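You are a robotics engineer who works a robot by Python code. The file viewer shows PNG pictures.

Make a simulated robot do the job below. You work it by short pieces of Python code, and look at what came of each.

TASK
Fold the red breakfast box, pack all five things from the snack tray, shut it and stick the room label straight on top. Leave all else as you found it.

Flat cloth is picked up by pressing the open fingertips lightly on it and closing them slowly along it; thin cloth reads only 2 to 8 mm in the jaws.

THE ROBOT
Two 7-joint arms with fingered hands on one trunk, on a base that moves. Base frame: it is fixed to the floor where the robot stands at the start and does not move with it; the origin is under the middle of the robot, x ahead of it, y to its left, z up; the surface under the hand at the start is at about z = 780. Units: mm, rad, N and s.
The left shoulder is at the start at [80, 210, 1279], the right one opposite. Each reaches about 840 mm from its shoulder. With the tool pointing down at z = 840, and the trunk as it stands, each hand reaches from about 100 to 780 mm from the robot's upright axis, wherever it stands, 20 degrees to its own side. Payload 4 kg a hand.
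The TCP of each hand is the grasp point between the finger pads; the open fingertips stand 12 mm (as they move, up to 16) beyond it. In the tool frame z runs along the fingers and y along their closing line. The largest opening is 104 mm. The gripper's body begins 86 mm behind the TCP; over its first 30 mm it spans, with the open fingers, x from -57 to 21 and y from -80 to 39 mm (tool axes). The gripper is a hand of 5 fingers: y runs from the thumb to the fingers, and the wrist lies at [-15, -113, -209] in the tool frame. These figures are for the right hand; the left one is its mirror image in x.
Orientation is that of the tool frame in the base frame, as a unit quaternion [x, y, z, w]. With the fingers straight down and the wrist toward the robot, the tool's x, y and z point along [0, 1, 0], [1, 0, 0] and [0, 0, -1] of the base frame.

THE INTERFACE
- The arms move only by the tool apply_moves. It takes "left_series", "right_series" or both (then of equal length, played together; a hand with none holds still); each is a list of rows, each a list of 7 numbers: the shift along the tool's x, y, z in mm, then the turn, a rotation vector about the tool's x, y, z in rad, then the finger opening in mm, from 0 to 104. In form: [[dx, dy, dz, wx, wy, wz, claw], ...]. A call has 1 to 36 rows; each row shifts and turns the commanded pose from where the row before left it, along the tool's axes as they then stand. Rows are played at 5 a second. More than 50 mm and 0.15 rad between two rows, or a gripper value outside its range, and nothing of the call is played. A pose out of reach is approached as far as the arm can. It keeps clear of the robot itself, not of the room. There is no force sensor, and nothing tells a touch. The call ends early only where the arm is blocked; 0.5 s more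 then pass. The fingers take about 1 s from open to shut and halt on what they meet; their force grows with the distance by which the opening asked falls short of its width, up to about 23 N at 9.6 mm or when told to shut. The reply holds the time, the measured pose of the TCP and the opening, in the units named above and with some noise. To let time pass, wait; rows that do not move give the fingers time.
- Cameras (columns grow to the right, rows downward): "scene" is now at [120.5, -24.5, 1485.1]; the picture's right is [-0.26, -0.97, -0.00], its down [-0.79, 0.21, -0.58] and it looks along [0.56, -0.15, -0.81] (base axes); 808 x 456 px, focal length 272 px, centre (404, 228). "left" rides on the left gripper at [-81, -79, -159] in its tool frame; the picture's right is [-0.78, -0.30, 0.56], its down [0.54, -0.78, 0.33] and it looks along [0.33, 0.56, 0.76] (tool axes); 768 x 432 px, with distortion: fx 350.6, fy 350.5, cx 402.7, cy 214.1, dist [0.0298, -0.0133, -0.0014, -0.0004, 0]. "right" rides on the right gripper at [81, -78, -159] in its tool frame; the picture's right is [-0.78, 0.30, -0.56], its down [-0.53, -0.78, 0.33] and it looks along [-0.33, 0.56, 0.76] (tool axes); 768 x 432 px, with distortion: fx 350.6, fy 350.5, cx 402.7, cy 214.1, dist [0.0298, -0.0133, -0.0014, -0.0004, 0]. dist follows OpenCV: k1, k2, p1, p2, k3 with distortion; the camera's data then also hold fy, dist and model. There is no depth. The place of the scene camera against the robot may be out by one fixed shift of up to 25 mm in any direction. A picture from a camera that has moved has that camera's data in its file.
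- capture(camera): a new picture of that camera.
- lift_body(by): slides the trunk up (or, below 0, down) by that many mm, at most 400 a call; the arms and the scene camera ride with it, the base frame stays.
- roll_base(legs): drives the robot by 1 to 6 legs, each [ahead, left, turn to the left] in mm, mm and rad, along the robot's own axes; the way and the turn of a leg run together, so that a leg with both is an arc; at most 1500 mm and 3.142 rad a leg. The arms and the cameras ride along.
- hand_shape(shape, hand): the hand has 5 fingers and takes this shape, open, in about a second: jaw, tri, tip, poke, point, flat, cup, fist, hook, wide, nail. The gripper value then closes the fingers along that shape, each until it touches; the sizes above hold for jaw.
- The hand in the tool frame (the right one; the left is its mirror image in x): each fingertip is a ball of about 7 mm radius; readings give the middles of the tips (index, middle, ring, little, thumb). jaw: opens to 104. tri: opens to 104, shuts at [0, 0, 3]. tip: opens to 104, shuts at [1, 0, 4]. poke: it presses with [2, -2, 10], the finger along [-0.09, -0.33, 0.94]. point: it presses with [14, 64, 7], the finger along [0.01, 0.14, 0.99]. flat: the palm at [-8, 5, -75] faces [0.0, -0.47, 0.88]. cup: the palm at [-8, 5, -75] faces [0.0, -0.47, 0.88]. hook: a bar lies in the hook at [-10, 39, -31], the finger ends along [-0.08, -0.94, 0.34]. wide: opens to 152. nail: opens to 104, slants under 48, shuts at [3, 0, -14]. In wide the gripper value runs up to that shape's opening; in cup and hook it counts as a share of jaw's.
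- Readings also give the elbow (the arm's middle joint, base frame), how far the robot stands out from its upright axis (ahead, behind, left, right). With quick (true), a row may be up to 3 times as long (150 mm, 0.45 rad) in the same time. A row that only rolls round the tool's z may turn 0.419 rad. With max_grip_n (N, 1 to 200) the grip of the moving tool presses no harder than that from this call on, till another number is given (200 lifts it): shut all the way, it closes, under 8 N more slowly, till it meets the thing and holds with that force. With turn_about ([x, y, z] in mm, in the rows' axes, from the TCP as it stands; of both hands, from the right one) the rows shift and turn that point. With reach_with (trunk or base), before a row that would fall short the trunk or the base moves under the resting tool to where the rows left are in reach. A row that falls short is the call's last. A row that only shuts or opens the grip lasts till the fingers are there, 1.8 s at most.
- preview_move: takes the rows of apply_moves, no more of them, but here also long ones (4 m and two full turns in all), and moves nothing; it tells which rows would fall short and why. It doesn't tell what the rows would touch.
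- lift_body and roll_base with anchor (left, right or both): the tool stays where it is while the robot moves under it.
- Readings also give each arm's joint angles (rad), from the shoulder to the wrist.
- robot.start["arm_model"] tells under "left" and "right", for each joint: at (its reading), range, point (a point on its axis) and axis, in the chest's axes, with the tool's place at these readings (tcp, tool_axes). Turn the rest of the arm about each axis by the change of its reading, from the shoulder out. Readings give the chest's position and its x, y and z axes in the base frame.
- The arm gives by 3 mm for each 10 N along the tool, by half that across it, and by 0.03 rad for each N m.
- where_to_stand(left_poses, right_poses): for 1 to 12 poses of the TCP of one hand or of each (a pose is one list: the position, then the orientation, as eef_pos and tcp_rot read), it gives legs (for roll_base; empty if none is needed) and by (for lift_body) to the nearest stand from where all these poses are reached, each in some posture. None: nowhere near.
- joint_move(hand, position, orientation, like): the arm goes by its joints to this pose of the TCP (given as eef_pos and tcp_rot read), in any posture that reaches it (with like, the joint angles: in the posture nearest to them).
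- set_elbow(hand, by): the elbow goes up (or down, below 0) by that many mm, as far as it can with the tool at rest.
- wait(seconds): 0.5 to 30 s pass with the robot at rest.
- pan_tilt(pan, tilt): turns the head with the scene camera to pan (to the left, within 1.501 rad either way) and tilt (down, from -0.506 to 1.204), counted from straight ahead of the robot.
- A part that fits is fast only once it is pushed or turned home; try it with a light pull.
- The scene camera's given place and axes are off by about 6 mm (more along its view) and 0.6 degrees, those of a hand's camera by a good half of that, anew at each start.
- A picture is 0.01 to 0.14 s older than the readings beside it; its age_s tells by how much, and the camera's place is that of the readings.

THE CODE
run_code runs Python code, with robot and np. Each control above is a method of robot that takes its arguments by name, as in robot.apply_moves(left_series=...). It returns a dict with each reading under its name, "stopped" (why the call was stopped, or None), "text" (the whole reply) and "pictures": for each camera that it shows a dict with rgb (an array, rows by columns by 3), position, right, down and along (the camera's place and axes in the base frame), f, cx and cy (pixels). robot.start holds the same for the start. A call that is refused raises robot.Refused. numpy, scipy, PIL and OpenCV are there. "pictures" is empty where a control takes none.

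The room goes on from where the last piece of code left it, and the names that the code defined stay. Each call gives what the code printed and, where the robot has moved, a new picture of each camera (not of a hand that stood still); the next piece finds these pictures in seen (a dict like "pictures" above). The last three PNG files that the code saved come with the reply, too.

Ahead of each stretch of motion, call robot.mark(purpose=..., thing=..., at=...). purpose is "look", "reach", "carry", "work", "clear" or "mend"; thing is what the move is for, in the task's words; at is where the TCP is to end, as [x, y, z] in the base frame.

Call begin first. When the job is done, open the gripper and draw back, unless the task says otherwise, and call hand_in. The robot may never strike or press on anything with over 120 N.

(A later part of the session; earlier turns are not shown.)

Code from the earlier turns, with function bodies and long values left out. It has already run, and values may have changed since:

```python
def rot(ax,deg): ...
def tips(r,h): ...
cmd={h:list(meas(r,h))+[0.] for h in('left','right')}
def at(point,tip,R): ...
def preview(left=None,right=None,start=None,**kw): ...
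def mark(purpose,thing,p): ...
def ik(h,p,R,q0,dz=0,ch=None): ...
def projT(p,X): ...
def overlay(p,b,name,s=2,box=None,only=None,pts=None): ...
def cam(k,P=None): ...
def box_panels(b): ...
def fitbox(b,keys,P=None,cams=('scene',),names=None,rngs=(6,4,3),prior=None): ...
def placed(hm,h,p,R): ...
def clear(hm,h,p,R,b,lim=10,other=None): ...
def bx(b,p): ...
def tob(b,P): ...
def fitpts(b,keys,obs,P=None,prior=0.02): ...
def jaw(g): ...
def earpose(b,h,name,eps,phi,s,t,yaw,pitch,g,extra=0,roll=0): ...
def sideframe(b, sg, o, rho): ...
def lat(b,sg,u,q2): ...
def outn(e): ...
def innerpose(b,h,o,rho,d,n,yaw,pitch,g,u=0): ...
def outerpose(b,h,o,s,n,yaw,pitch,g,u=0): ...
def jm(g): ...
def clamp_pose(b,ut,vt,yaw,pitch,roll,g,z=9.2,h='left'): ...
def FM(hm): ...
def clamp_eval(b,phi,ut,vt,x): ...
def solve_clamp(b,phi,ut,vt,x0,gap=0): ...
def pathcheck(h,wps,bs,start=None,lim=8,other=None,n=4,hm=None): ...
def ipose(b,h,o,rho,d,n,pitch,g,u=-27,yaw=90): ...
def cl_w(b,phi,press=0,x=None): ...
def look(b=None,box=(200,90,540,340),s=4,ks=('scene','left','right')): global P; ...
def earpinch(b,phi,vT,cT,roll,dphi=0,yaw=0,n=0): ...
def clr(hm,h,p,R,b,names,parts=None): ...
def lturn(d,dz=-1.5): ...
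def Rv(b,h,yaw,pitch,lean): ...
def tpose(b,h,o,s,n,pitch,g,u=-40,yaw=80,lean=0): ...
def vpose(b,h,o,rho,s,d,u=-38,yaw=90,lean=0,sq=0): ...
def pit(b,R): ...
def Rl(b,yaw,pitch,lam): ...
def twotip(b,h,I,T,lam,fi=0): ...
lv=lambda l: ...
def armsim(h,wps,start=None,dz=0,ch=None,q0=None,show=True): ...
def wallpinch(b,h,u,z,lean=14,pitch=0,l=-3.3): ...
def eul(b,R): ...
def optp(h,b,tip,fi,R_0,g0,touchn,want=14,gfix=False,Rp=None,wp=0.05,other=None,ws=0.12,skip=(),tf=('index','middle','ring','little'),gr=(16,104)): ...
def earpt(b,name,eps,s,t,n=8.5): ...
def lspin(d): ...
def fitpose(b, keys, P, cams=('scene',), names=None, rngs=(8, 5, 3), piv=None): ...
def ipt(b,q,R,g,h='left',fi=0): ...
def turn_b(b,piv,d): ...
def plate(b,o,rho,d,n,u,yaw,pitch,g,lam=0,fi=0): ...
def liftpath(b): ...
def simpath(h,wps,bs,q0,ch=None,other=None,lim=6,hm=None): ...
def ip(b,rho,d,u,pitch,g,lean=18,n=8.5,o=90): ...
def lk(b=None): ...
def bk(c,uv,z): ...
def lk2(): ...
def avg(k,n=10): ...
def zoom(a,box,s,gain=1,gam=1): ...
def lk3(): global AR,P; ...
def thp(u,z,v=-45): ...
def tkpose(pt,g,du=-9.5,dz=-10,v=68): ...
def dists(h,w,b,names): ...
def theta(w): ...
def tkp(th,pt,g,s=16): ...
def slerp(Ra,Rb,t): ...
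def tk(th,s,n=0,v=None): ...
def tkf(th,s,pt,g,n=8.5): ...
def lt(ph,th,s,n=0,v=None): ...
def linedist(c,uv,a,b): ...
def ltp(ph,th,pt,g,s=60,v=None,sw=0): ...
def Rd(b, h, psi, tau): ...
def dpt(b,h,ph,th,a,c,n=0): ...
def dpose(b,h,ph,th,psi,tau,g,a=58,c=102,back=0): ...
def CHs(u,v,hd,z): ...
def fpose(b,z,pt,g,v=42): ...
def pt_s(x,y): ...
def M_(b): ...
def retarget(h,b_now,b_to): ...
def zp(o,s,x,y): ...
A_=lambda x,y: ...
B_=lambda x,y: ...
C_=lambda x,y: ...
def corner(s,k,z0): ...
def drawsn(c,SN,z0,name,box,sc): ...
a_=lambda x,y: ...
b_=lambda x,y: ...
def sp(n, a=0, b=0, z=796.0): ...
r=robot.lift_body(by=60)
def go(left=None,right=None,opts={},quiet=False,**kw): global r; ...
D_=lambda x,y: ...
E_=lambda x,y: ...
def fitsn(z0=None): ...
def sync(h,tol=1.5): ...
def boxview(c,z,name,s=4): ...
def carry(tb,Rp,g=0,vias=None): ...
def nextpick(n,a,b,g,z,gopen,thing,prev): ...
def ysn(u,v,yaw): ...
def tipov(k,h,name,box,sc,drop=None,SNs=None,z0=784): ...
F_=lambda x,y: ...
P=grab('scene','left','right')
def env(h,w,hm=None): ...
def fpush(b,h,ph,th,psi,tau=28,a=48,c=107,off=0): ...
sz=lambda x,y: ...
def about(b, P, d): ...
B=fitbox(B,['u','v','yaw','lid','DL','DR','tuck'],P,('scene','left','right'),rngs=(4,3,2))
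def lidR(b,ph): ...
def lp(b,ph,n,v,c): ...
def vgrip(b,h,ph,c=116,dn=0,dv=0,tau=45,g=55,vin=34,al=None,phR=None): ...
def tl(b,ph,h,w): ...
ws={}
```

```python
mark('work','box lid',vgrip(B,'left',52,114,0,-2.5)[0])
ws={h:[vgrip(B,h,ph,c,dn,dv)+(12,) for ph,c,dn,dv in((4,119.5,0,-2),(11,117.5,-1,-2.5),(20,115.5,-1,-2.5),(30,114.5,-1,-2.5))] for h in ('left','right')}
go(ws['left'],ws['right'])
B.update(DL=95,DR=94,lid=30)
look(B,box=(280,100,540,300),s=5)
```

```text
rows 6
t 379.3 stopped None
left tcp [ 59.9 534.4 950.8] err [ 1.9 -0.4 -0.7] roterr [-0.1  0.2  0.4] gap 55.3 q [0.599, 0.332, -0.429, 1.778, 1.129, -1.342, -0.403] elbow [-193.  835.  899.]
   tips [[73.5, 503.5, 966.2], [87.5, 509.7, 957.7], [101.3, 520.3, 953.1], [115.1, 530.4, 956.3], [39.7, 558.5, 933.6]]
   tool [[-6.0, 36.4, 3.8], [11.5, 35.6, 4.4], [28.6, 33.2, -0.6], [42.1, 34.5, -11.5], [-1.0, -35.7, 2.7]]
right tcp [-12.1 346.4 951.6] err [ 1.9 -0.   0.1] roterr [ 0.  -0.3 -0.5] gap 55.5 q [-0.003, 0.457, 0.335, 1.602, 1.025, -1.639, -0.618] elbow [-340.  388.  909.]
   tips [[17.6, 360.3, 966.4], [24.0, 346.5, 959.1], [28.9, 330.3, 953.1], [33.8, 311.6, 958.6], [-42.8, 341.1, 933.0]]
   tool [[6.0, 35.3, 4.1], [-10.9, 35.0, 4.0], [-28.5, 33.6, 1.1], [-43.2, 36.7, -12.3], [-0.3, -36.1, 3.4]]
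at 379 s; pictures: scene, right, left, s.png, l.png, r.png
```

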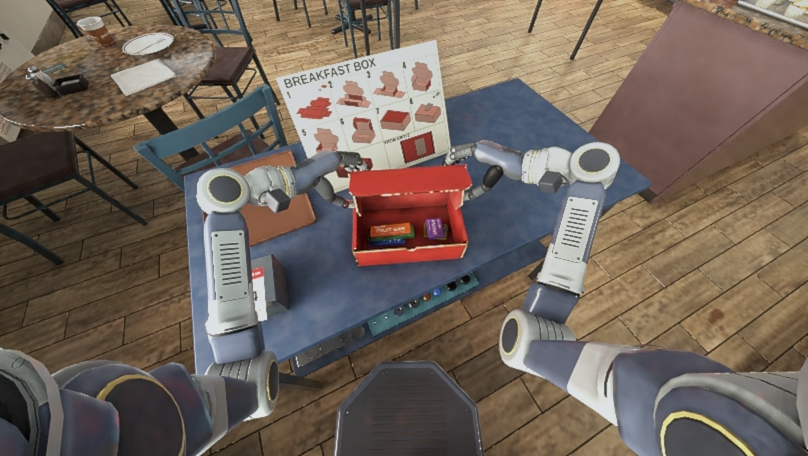

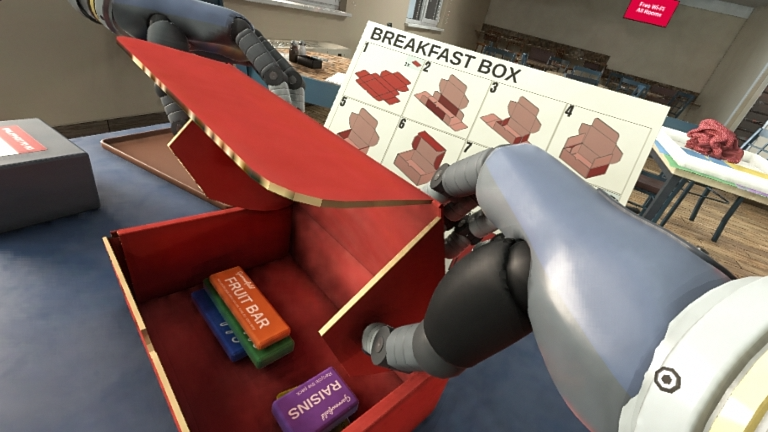

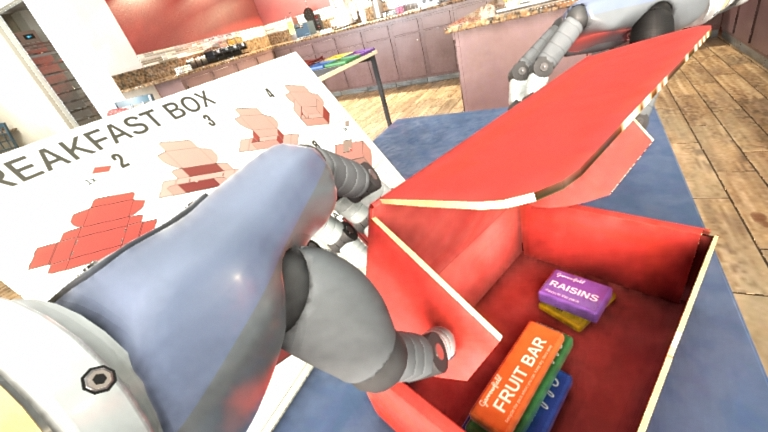

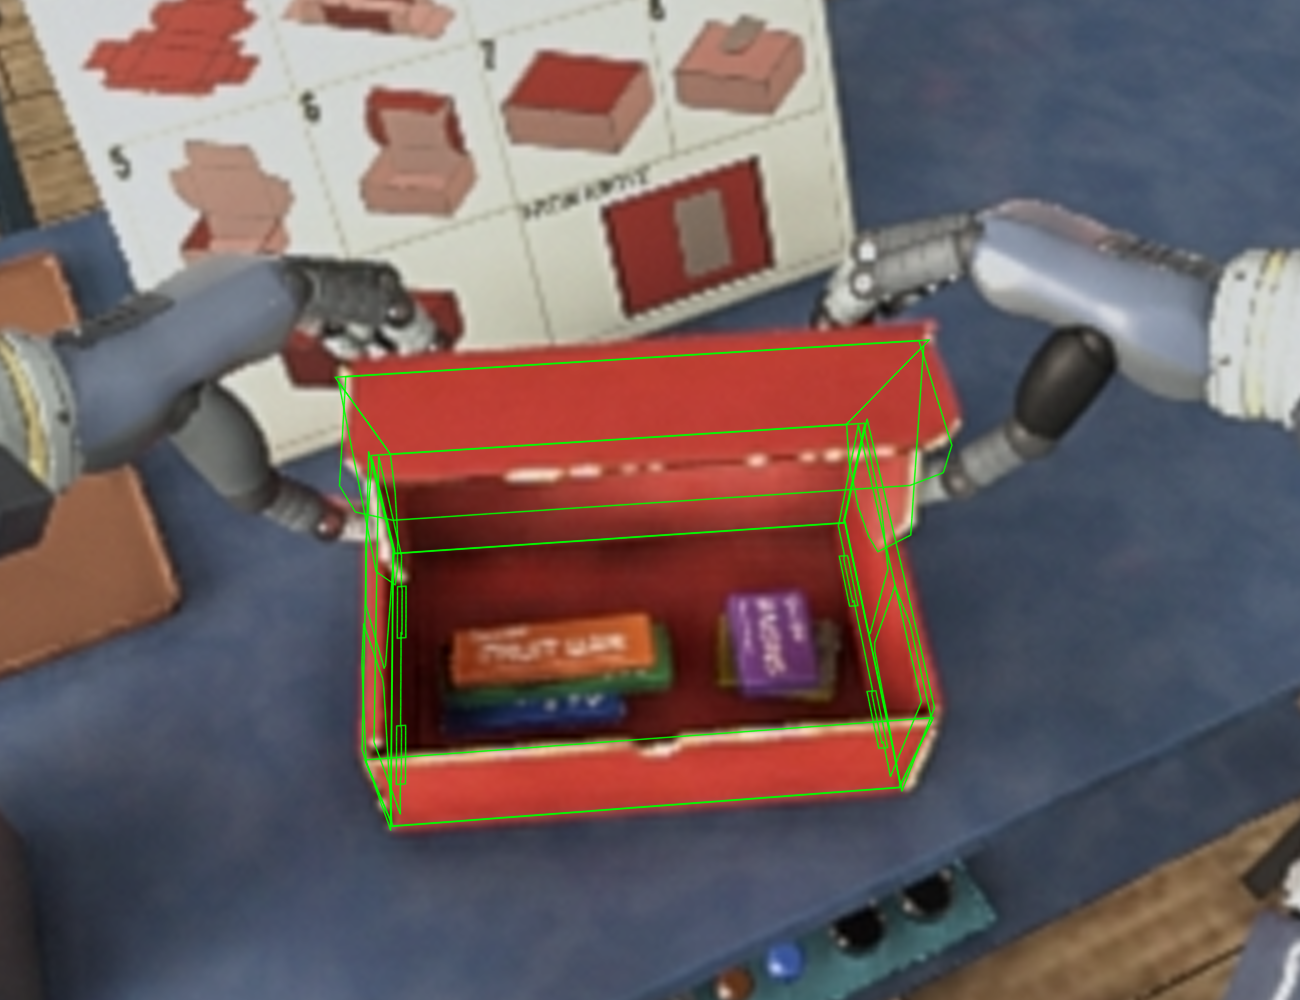

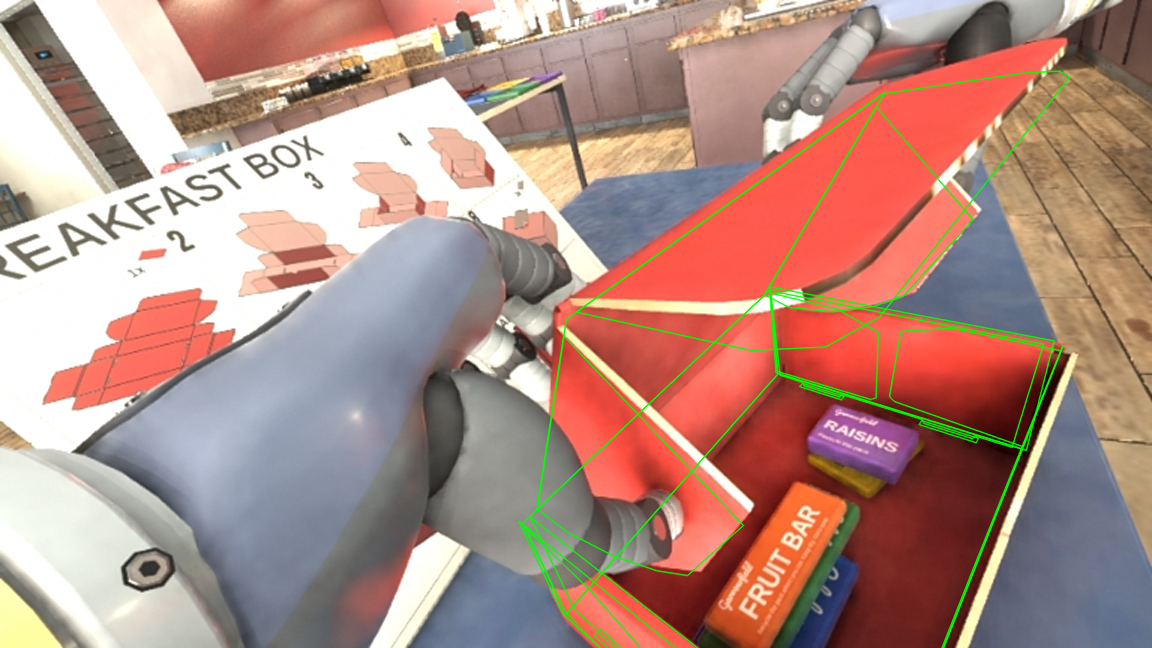

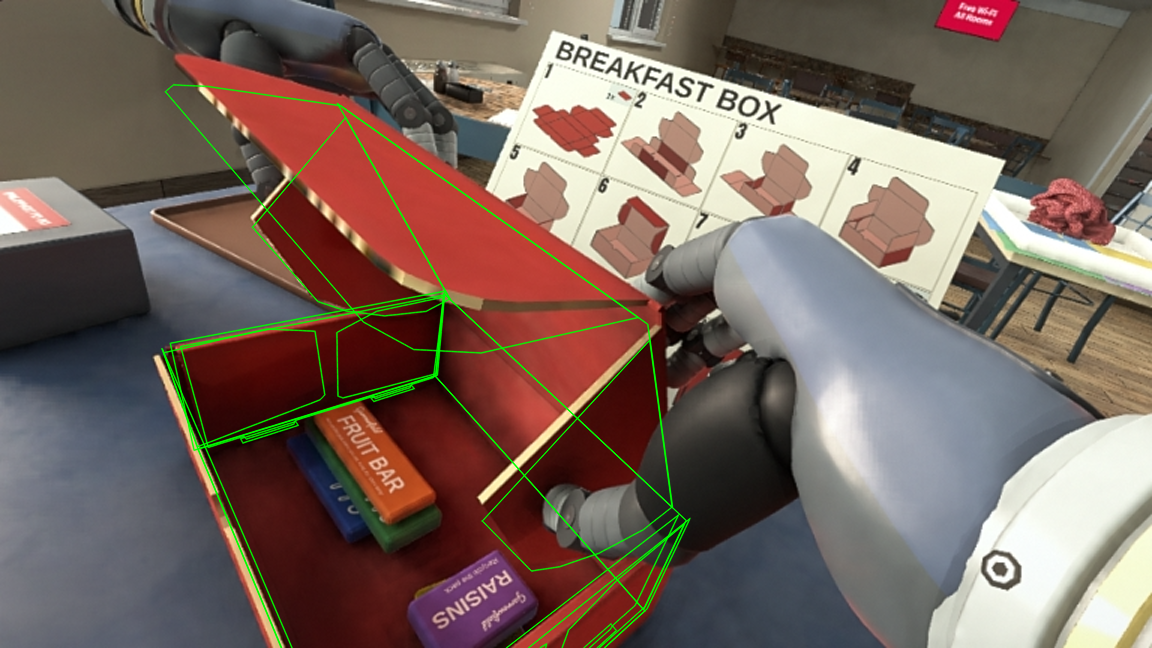

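```python
ws={h:[vgrip(B,h,ph,c,dn,dv)+(12,) for ph,c,dn,dv in((38,114.5,-1.5,-2.5),(46,114.5,-2,-2.5),(53,114.5,-2.5,-2.0))] for h in ('left','right')}
go(ws['left'],ws['right'])
B.update(lid=51.5)
look(B,box=(280,100,540,300),s=5)
```

```text
rows 4
t 380.7 stopped None
left tcp [ 32.3 546.1 915.8] err [1.9 0.3 0.8] roterr [-0.1  0.2  0.5] gap 52.5 q [0.672, -0.023, -0.377, 1.845, 1.295, -1.201, -1.087] elbow [-299.  812.  890.]
   tips [[38.0, 518.8, 937.8], [53.9, 525.4, 933.3], [67.4, 536.8, 931.0], [81.8, 547.5, 939.4], [22.0, 565.4, 890.0]]
   tool [[-6.2, 34.7, 4.1], [11.5, 32.4, 4.5], [28.0, 27.7, -0.3], [43.5, 31.1, -12.0], [-0.1, -33.6, 3.6]]
right tcp [-41.8 355.1 915.1] err [ 0.1 -1.4  0.1] roterr [-0.  -0.  -0.3] gap 54.8 q [-0.033, 0.154, 0.393, 1.684, 1.314, -1.417, -1.141] elbow [-422.  428.  891.]
   tips [[-20.1, 371.0, 937.3], [-10.7, 357.3, 934.9], [-4.0, 342.1, 934.3], [-2.3, 323.1, 943.0], [-63.8, 346.3, 887.7]]
   tool [[5.8, 34.2, 3.2], [-10.9, 35.0, 4.0], [-27.4, 34.8, 1.4], [-43.2, 36.7, -12.3], [-0.3, -36.1, 3.4]]
at 381 s; pictures: scene, right, left, s.png, l.png, r.png
```

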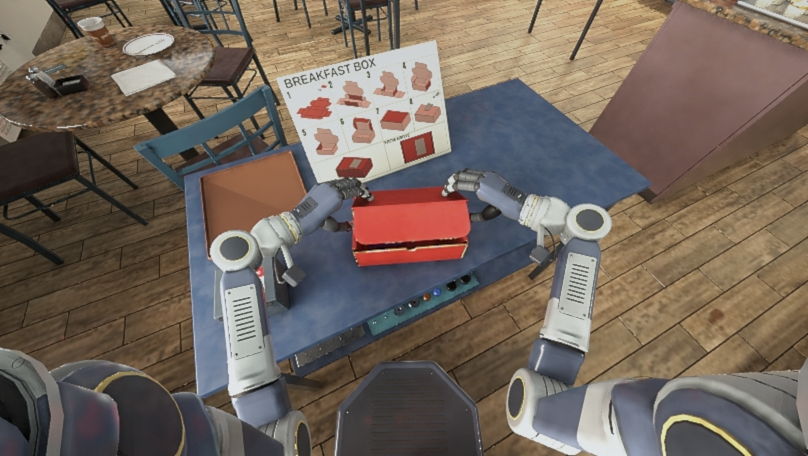

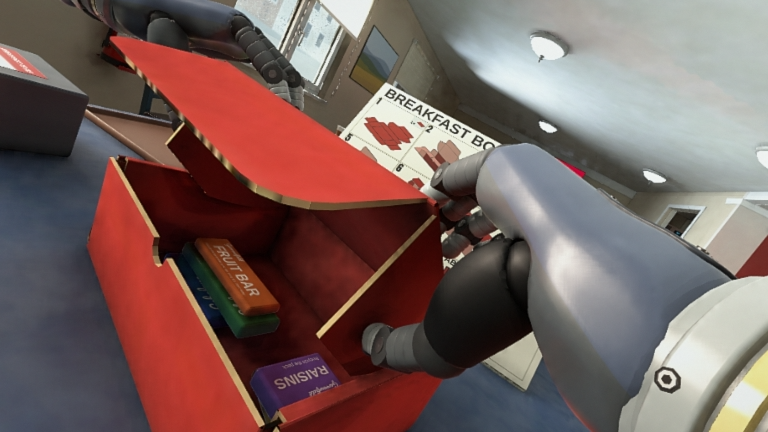

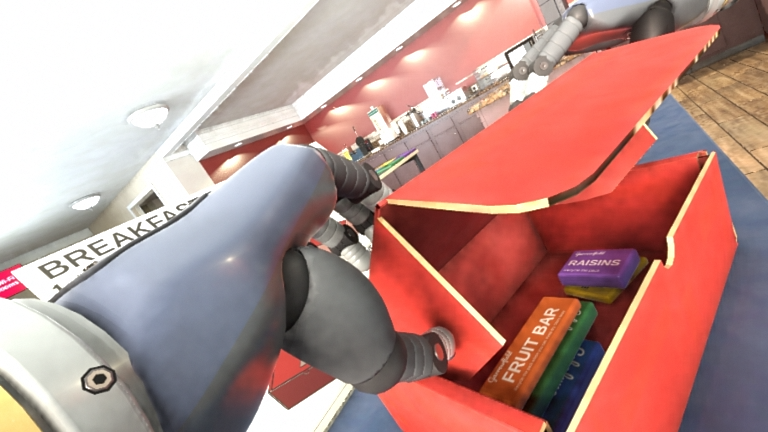

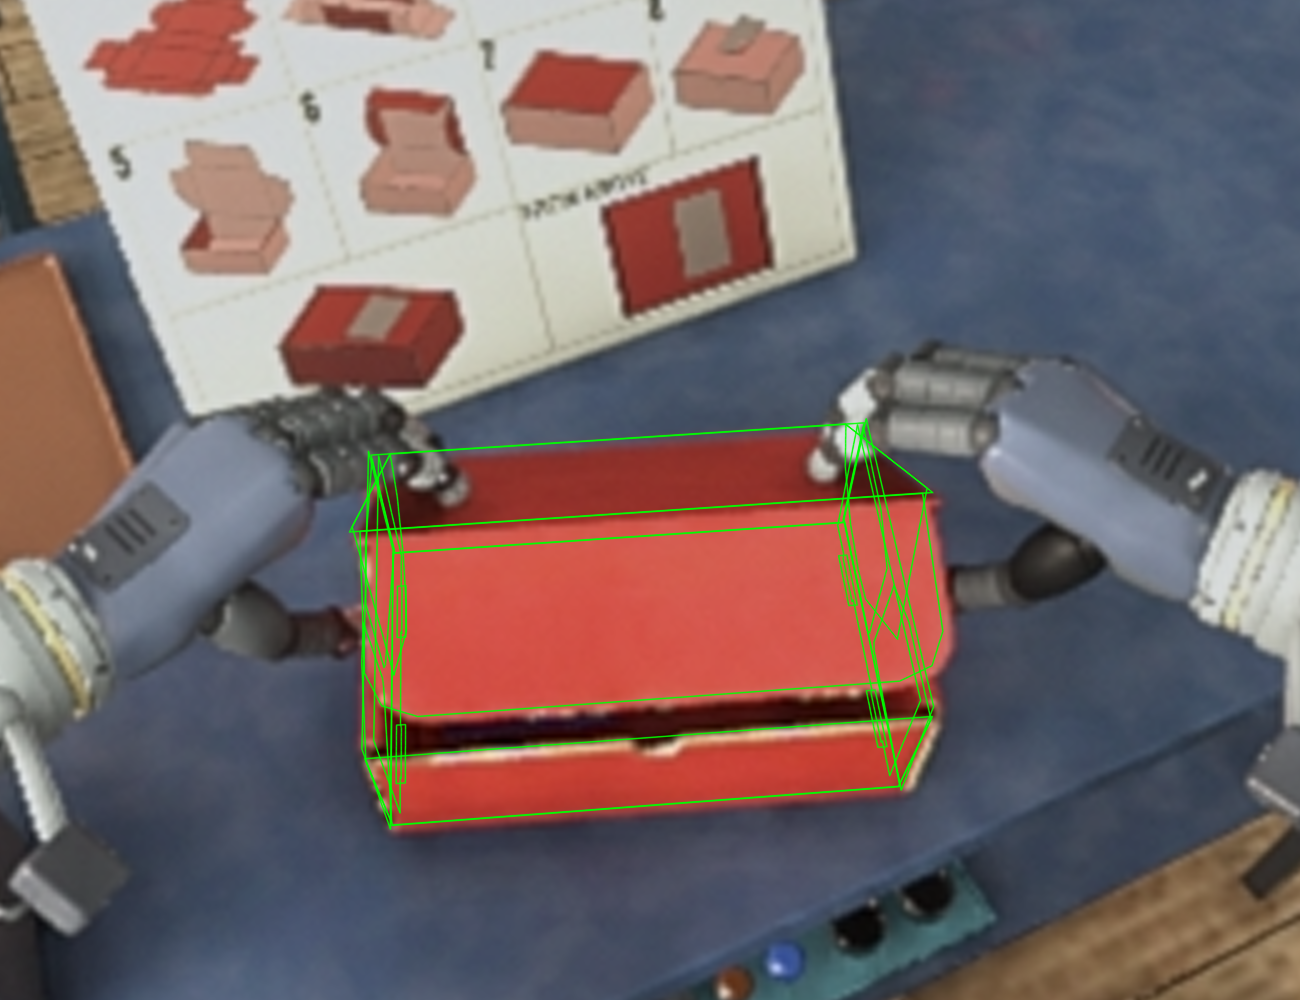

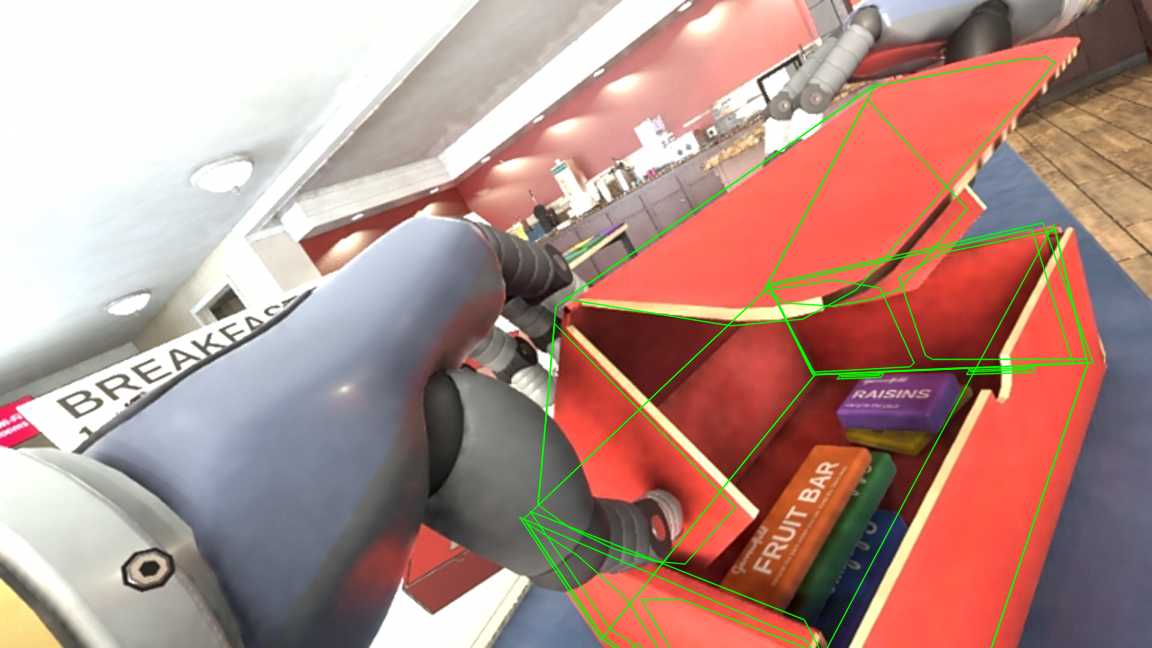

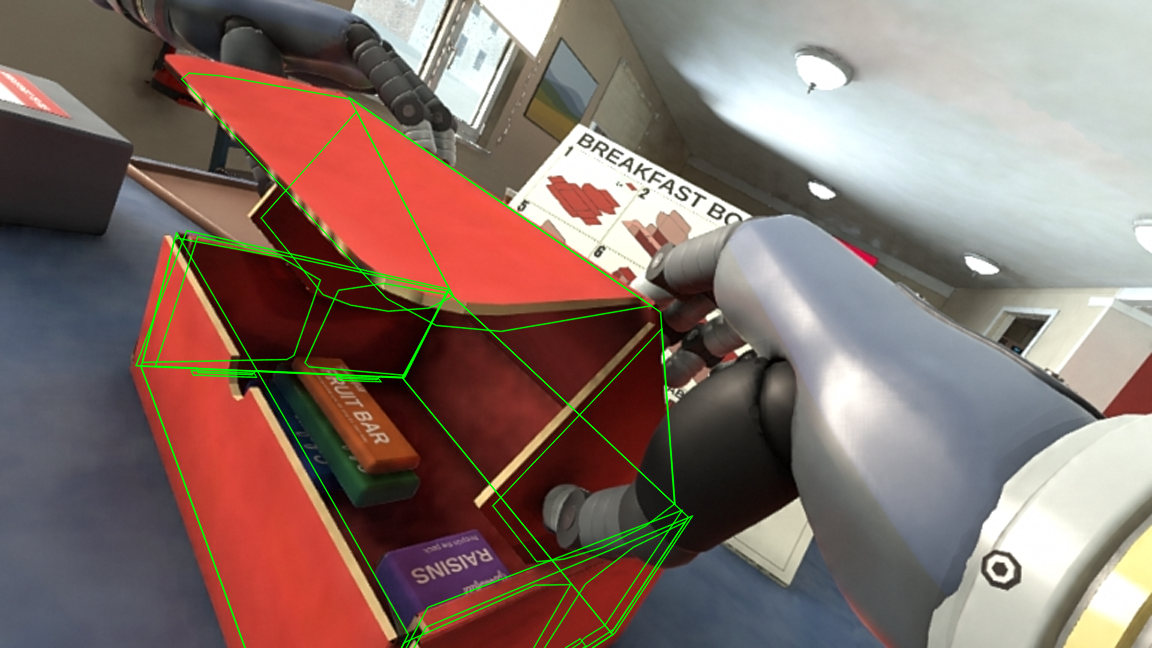

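```python
u_=lambda x,y:((x+.5)/1.5-.5,(y+.5)/1.5-.5)
obs=[('left','DL',5,u_(755,516)),('left','DL',6,u_(568,325)),('left','DR',5,u_(984,205)),('left','F',2,u_(1071,230)),('left','F',3,u_(1102,360)),('left','tuck',6,u_(822,303)),
('right','DR',5,u_(477,504)),('right','DR',6,u_(652,324)),('right','DL',5,u_(249,217)),('right','F',1,u_(169,238)),('right','F',0,u_(135,363)),('right','tuck',1,u_(450,298)),
('scene','F',0,sz(387,828)),('scene','F',3,sz(906,792)),('scene','F',1,sz(365,762)),('scene','F',2,sz(939,717))]
B=fitpts(B,['u','v','yaw','lid','DL','DR','tuck','F'],obs,P)
for h in ('left','right'): print(h,((tips(r,h)-bx(B,(82,0,81.9)))@lidR(B,B['lid'])).round(1).tolist(),tob(B,tips(r,h)[4]).round(1))
for th in (95,98,100,102,105):
    for ph in np.arange(50,75,.25):
        q=tob(B,lt(ph,th,75,1.2,0))
        if q[2]<82.5: print(th,ph,q.round(1));break
print(tob(B,box_panels(B)['F']).round(1))
```

```text
{'u': 4.0, 'v': 447.1, 'yaw': -20.5, 'lid': 52.8, 'DL': 95.0, 'DR': 96.4, 'tuck': 48.9, 'F': 89.5} [ 10.7   3.4   9.1  -0.    2.7   3.5  -5.9  -6.    4.9   1.  -26.5  -0.3
 -10.7   6.1  -7.2   5.9  -9.1   0.4  -3.2  -5.7 -12.8   2.2  11.1  12.2
   1.4   3.2  -0.6   1.9   0.2   1.2  -0.7   1. ]
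left [[13.9, 79.1, 105.1], [18.0, 90.9, 92.3], [21.4, 106.3, 84.0], [33.9, 121.3, 81.4], [-43.0, 117.1, 101.1]] [-24.6 117.1 108.7]
right [[11.9, -79.7, 106.9], [18.2, -89.2, 94.7], [24.7, -101.2, 85.0], [36.7, -118.4, 83.7], [-47.1, -118.1, 102.6]] [ -28.3 -118.1  106.4]
95 64.0 [-88.6  -0.   81.9]
98 63.5 [-85.  -0.  82.]
100 63.25 [-82.5  -0.   81.9]
102 63.0 [-80.   -0.   81.8]
105 62.5 [-76.2  -0.   82.2]
[[ -81.4  123.9    0. ]
 [ -82.1  123.9   81.9]
 [ -82.1 -123.9   81.9]
 [ -81.4 -123.9    0. ]]
at 381 s; pictures: none, as the robot has not moved
```

```python
ob2=[o for o in obs if o[1]!='tuck']
B=fitpts(dict(B,F=86),['u','v','yaw','lid','DL','DR','F'],ob2,P)
Bp=fitpts(B,['u','v','z','yaw','lid','DL','DR','F','pitch','B'],ob2,P)
for t in (48,52,56):
    PPn=box_panels(dict(B,tuck=t));print(t,[((projT(cam(k,P),PPn['tuck'][i])[0]+.5)*1.5).round().tolist() for k,i in(('left',6),('left',5),('left',4),('left',2),('right',1),('right',2),('right',3),('right',5))])
look(dict(B,tuck=52),box=(280,100,540,300),s=5,ks=('left','right'))
```

```text
{'u': 7.6, 'v': 445.1, 'yaw': -21.3, 'lid': 51.9, 'DL': 94.6, 'DR': 95.5, 'F': 86.7} [-3.6 -2.1 -1.4 -1.8 -2.3  1.6 -3.  -6.1  0.7  1.6 -2.6  2.7 -0.8  3.5
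  0.4 -0.2 -0.6 -5.2 -3.4  2.3  1.2  1.  -1.   1.1 -0.   0.6 -0.8  1.8]
{'u': 9.2, 'v': 444.4, 'z': 780.5, 'yaw': -21.3, 'lid': 49.9, 'DL': 94.4, 'DR': 95.3, 'F': 86.2, 'pitch': -0.6, 'B': 90.7} [-2.8 -2.2 -1.1 -2.7 -1.2  0.7 -2.6 -3.9 -1.5  3.5 -3.4  2.6 -1.   2.7
 -0.7 -1.1 -0.9 -3.  -1.3  4.1  1.3  0.7 -1.2  0.8  0.1  0.9 -1.   2.1]
48 [[745.0, 294.0], [821.0, 277.0], [878.0, 244.0], [1068.0, 25.0], [486.0, 303.0], [417.0, 287.0], [364.0, 255.0], [173.0, 45.0]]
52 [[750.0, 311.0], [827.0, 300.0], [883.0, 268.0], [1069.0, 38.0], [481.0, 318.0], [411.0, 308.0], [359.0, 278.0], [172.0, 58.0]]
56 [[754.0, 328.0], [830.0, 321.0], [885.0, 291.0], [1068.0, 52.0], [477.0, 334.0], [407.0, 328.0], [356.0, 299.0], [173.0, 70.0]]
at 381 s; pictures: l.png, r.png
```

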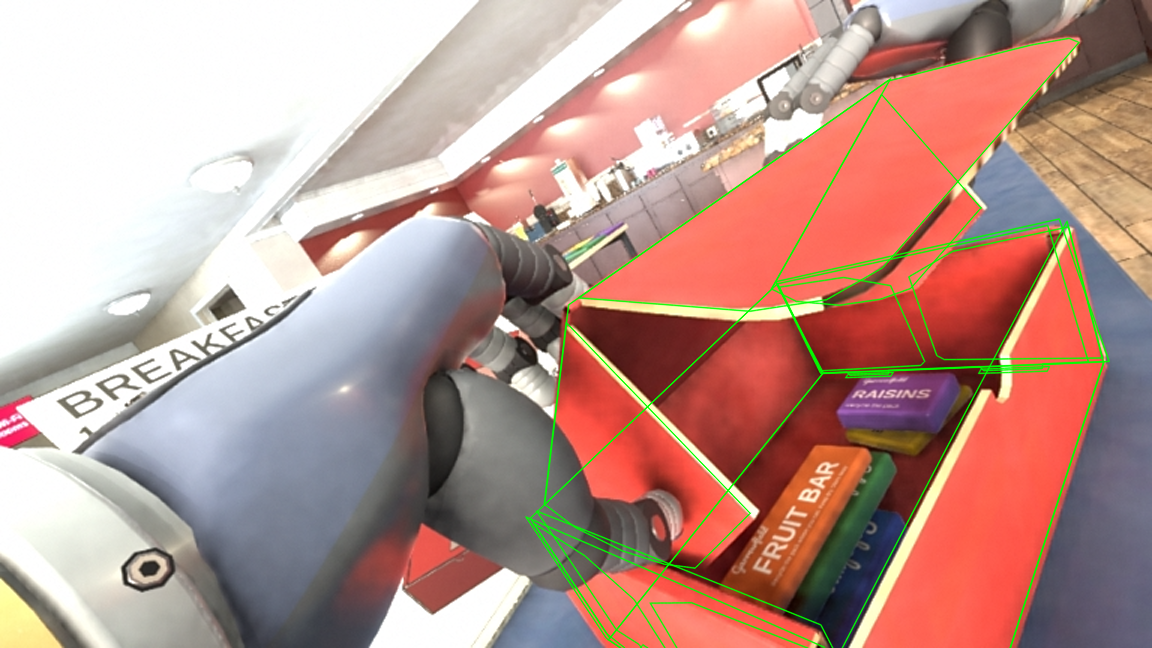

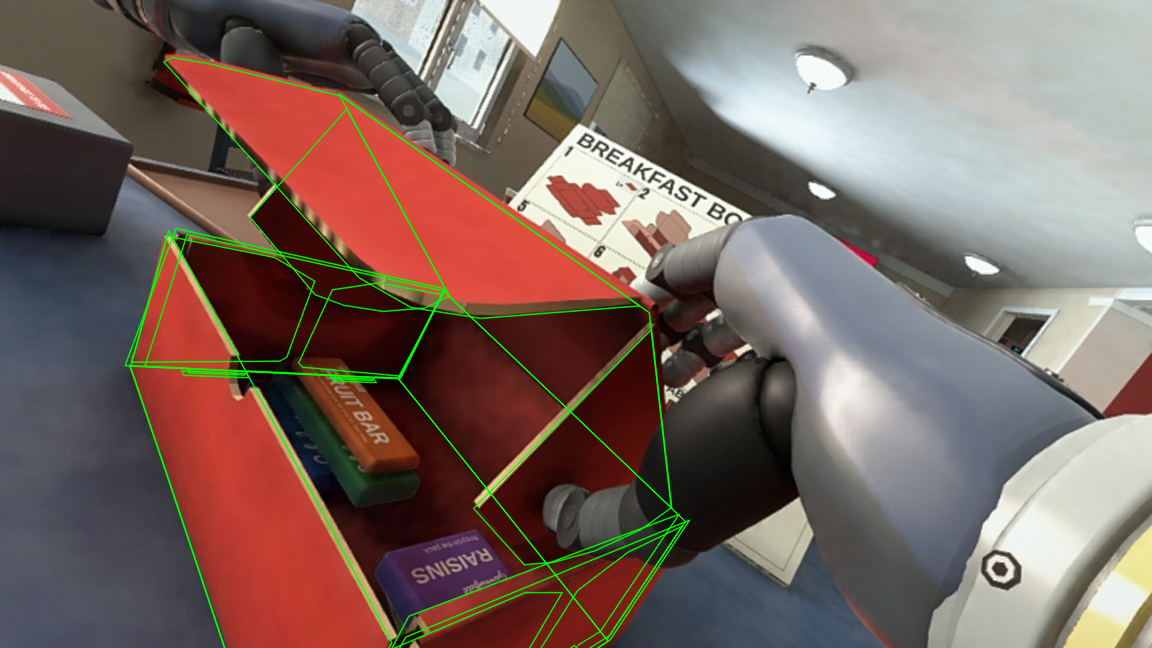

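```python
B.update(u=8.2,v=444.8,yaw=-21.3,lid=51.3,tuck=52,F=86.5,DL=88,DR=88)
RT_=cmd['left'][1].copy();GT=58
def tpush(ph,th,s=47,off=0,v=45,R=None,g=GT):
    R=RT_ if R is None else R;return at(lt(ph,th,s,1.2+7.8+off,v),jaw(g)[4],R),R,g
tL=tips(r,'left')[4];print(tob(B,tL))
def thumbat(q,g=GT): return at(bx(B,q),jaw(g)[4],RT_),RT_,g
wl=[thumbat((-32,142,122),55),thumbat((-62,143,185)),thumbat((-84,95,202)),tpush(51.3,52,off=10,v=50)]
pathcheck('left',wl,[B]*4,lim=8)
for ph,th in((51.3,52),(51.3,80),(51.3,104),(60,104),(66,104)):
    w=tpush(ph,th);b=dict(B,lid=ph,tuck=th);print(ph,th,tob(B,w[0]).round(),{k:(v[0],float(v[1])) for k,v in dists('left',w,b,['tuck','lid','F','L','DL']).items()},env('left',w))
# right hand: keep the index where it is in the lid's frame
iR=(cmd['right'][0]+cmd['right'][1]@jaw(55)[0]-bx(B,(82,0,81.9)))@lidR(B,B['lid']);print(iR)
def rpress(ph,al=65,c=None,dn=0,v=None,tau=45,phR=None):
    R=vgrip(B,'right',ph if phR is None else phR,al=al,tau=tau)[1];return at(lp(B,ph,iR[0]+dn,iR[1] if v is None else v,iR[2] if c is None else c),jaw(55)[0],R),R,55
q=np.array(r['right_joint angles'])
for ph,al,phR in((51.3,45,48),(51.3,62,45),(60,62,50),(66,62,53),(80,65,62),(90,65,70)):
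    w=rpress(ph,al,phR=phR);b=dict(B,lid=ph,tuck=104 if ph<70 else 95);q,e,J=ik('right',w[0],w[1],q)
    print(ph,al,{k:(v[0],float(v[1])) for k,v in dists('right',w,b,['tuck','lid','F','R','DR']).items()},round(e,1),q.round(2),J[3].round(),J[5].round())
print(clear(jm(58),'left',*tpush(66,104)[:2],dict(B,lid=66,tuck=104),-99,placed(jm(55),'right',*rpress(66,62,phR=53)[:2])), np.linalg.norm(placed(jm(58),'left',*tpush(66,104)[:2])[:,None,:3]-placed(jm(55),'right',*rpress(66,62,phR=53)[:2])[None,:,:3],axis=2).min())
```

```text
[-30.93123462 117.38650087 108.74158229]
    0 0.25 ['index/lid -0', 'thumb/DL -0']
    0 0.5 ['index/lid 3', 'thumb/DL 6']
    0 0.75 ['index/lid 6']
0 [ 41. 567. 930.] 55 [] ik 0.0 [ 0.71  0.03 -0.34  1.85  1.32 -1.28 -1.05]
1 [ 14. 578. 994.] 58 [] ik 0.0 [ 0.72  0.05 -0.33  2.07  1.28 -1.37 -0.82]
2 [ -24.  541. 1011.] 58 [] ik 0.0 [ 0.64 -0.03 -0.42  2.21  1.14 -1.27 -0.71]
3 [-48. 502. 997.] 58 [] ik 0.0 [ 0.55 -0.11 -0.52  2.21  0.99 -1.12 -0.71]
51.3 52 [-71.  28. 206.] {'tuck': ('thumb5', -1.0), 'lid': ('middle10', 36.5), 'F': ('thumb5', 88.7), 'L': ('thumb4', 116.1), 'DL': ('palm20', 76.1)} [273, 146]
51.3 80 [-65.  28. 184.] {'tuck': ('thumb5', -0.3), 'lid': ('middle10', 14.8), 'F': ('thumb5', 66.5), 'L': ('thumb3', 98.1), 'DL': ('palm20', 53.3)} [260, 125]
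51.3 104 [-51.  28. 170.] {'tuck': ('thumb5', 0.3), 'lid': ('index10', 3.6), 'F': ('thumb5', 54.0), 'L': ('thenar3', 83.7), 'DL': ('palm20', 34.4)} [243, 112]
60 104 [-59.  28. 146.] {'tuck': ('thumb5', 0.3), 'lid': ('index10', 3.5), 'F': ('thumb5', 29.3), 'L': ('thenar3', 65.3), 'DL': ('palm21', 27.3)} [242, 89]
66 104 [-61.  28. 129.] {'tuck': ('thumb5', 0.3), 'lid': ('index10', 2.8), 'F': ('thumb5', 12.3), 'L': ('thenar3', 53.9), 'DL': ('palm21', 22.6)} [239, 73]
[  6.4200715  -77.33845907 110.49874996]
51.3 45 {'tuck': ('palm1', 24.2), 'lid': ('index10', -2.8), 'F': ('thumb5', 60.8), 'R': ('thumb5', 27.7), 'DR': ('thumb5', 6.0)} 0.0 [ 0.04  0.36  0.31  1.63  1.1  -1.67 -1.07] [-369.  397.  901.] [-187.  200. 1037.]
51.3 62 {'tuck': ('index7', 32.7), 'lid': ('index10', -2.8), 'F': ('thumb5', 78.9), 'R': ('thumb5', 43.9), 'DR': ('thumb5', 17.7)} 0.0 [ 0.07  0.56  0.18  1.52  0.95 -1.88 -1.09] [-322.  364.  925.] [-135.  194. 1087.]
60 62 {'tuck': ('index7', 34.3), 'lid': ('index10', -2.8), 'F': ('thumb5', 64.1), 'R': ('thumb5', 30.2), 'DR': ('thumb5', 17.7)} 0.0 [ 0.08  0.47  0.2   1.59  0.97 -1.83 -1.18] [-345.  376.  912.] [-156.  202. 1070.]
66 62 {'tuck': ('index7', 35.6), 'lid': ('index10', -2.8), 'F': ('thumb5', 55.3), 'R': ('thumb5', 20.8), 'DR': ('thumb5', 17.7)} 0.0 [ 0.08  0.41  0.2   1.63  0.99 -1.79 -1.25] [-359.  385.  906.] [-169.  207. 1057.]
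80 65 {'tuck': ('index8', 37.0), 'lid': ('index10', -2.8), 'F': ('thumb3', 44.9), 'R': ('thumb5', 9.3), 'DR': ('thumb5', 19.2)} 0.0 [ 0.08  0.29  0.2   1.69  1.   -1.69 -1.46] [-390.  402.  895.] [-191.  221. 1029.]
90 65 {'tuck': ('index8', 37.6), 'lid': ('index10', -2.7), 'F': ('thenar3', 37.7), 'R': ('thumb5', 9.3), 'DR': ('thumb5', 19.2)} 0.0 [ 0.07  0.18  0.22  1.7   1.06 -1.58 -1.65] [-418.  418.  890.] [-211.  228.  998.]
[] 83.08455480188185
at 381 s; pictures: none, as the robot has not moved
```

```python
mark('work','front tuck of the box lid',tpush(51.3,104)[0])
wl=[thumbat((-32,142,122),55)+(20,),thumbat((-62,143,185)),thumbat((-84,95,202)),tpush(51.3,52,off=8,v=50)+(25,),tpush(51.3,58)+(10,),tpush(51.3,73)+(10,),tpush(51.3,88)+(10,),tpush(51.3,104)+(9,)]
wr=[(cmd['right'][0],cmd['right'][1],55,40,1.5),rpress(51.3,45,phR=48)+(40,2.5),rpress(51.3,62,phR=45)+(40,2.5),rpress(51.3,62,phR=45)+(40,5)]
go(wl,wr)
B.update(tuck=103)
look(B,box=(280,100,540,300),s=5)
```

```text
rows 12
t 383.6 stopped None
left tcp [-27.9 489.3 949.7] err [ 1.3 -0.3 -1.1] roterr [0.2 0.5 0.3] gap 54.3 q [0.59, -0.138, -0.552, 2.054, 1.066, -1.035, -0.885] elbow [-330.  812.  895.]
   tips [[-21.8, 462.5, 970.9], [-6.0, 467.0, 970.0], [8.8, 474.9, 969.3], [22.8, 486.0, 977.5], [-38.8, 509.7, 923.0]]
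   tool [[-5.4, 34.0, 4.2], [10.9, 35.5, 3.4], [27.3, 34.5, 0.0], [42.6, 37.4, -12.0], [-0.1, -35.1, 3.7]]
right tcp [-38.6 343.5 930. ] err [-0.7 -0.2  1.2] roterr [ 0.2  0.1 -0. ] gap 54.8 q [0.033, 0.567, 0.244, 1.531, 0.93, -1.904, -1.1] elbow [-317.  371.  923.]
   tips [[-20.2, 372.9, 938.7], [-7.6, 362.1, 937.2], [4.3, 350.4, 938.6], [15.1, 337.5, 951.1], [-60.6, 319.0, 914.7]]
   tool [[5.8, 35.1, 3.6], [-10.9, 35.0, 4.0], [-27.4, 34.8, 1.4], [-43.2, 36.7, -12.3], [-0.3, -36.1, 3.4]]
at 384 s; pictures: scene, right, left, s.png, l.png, r.png
```

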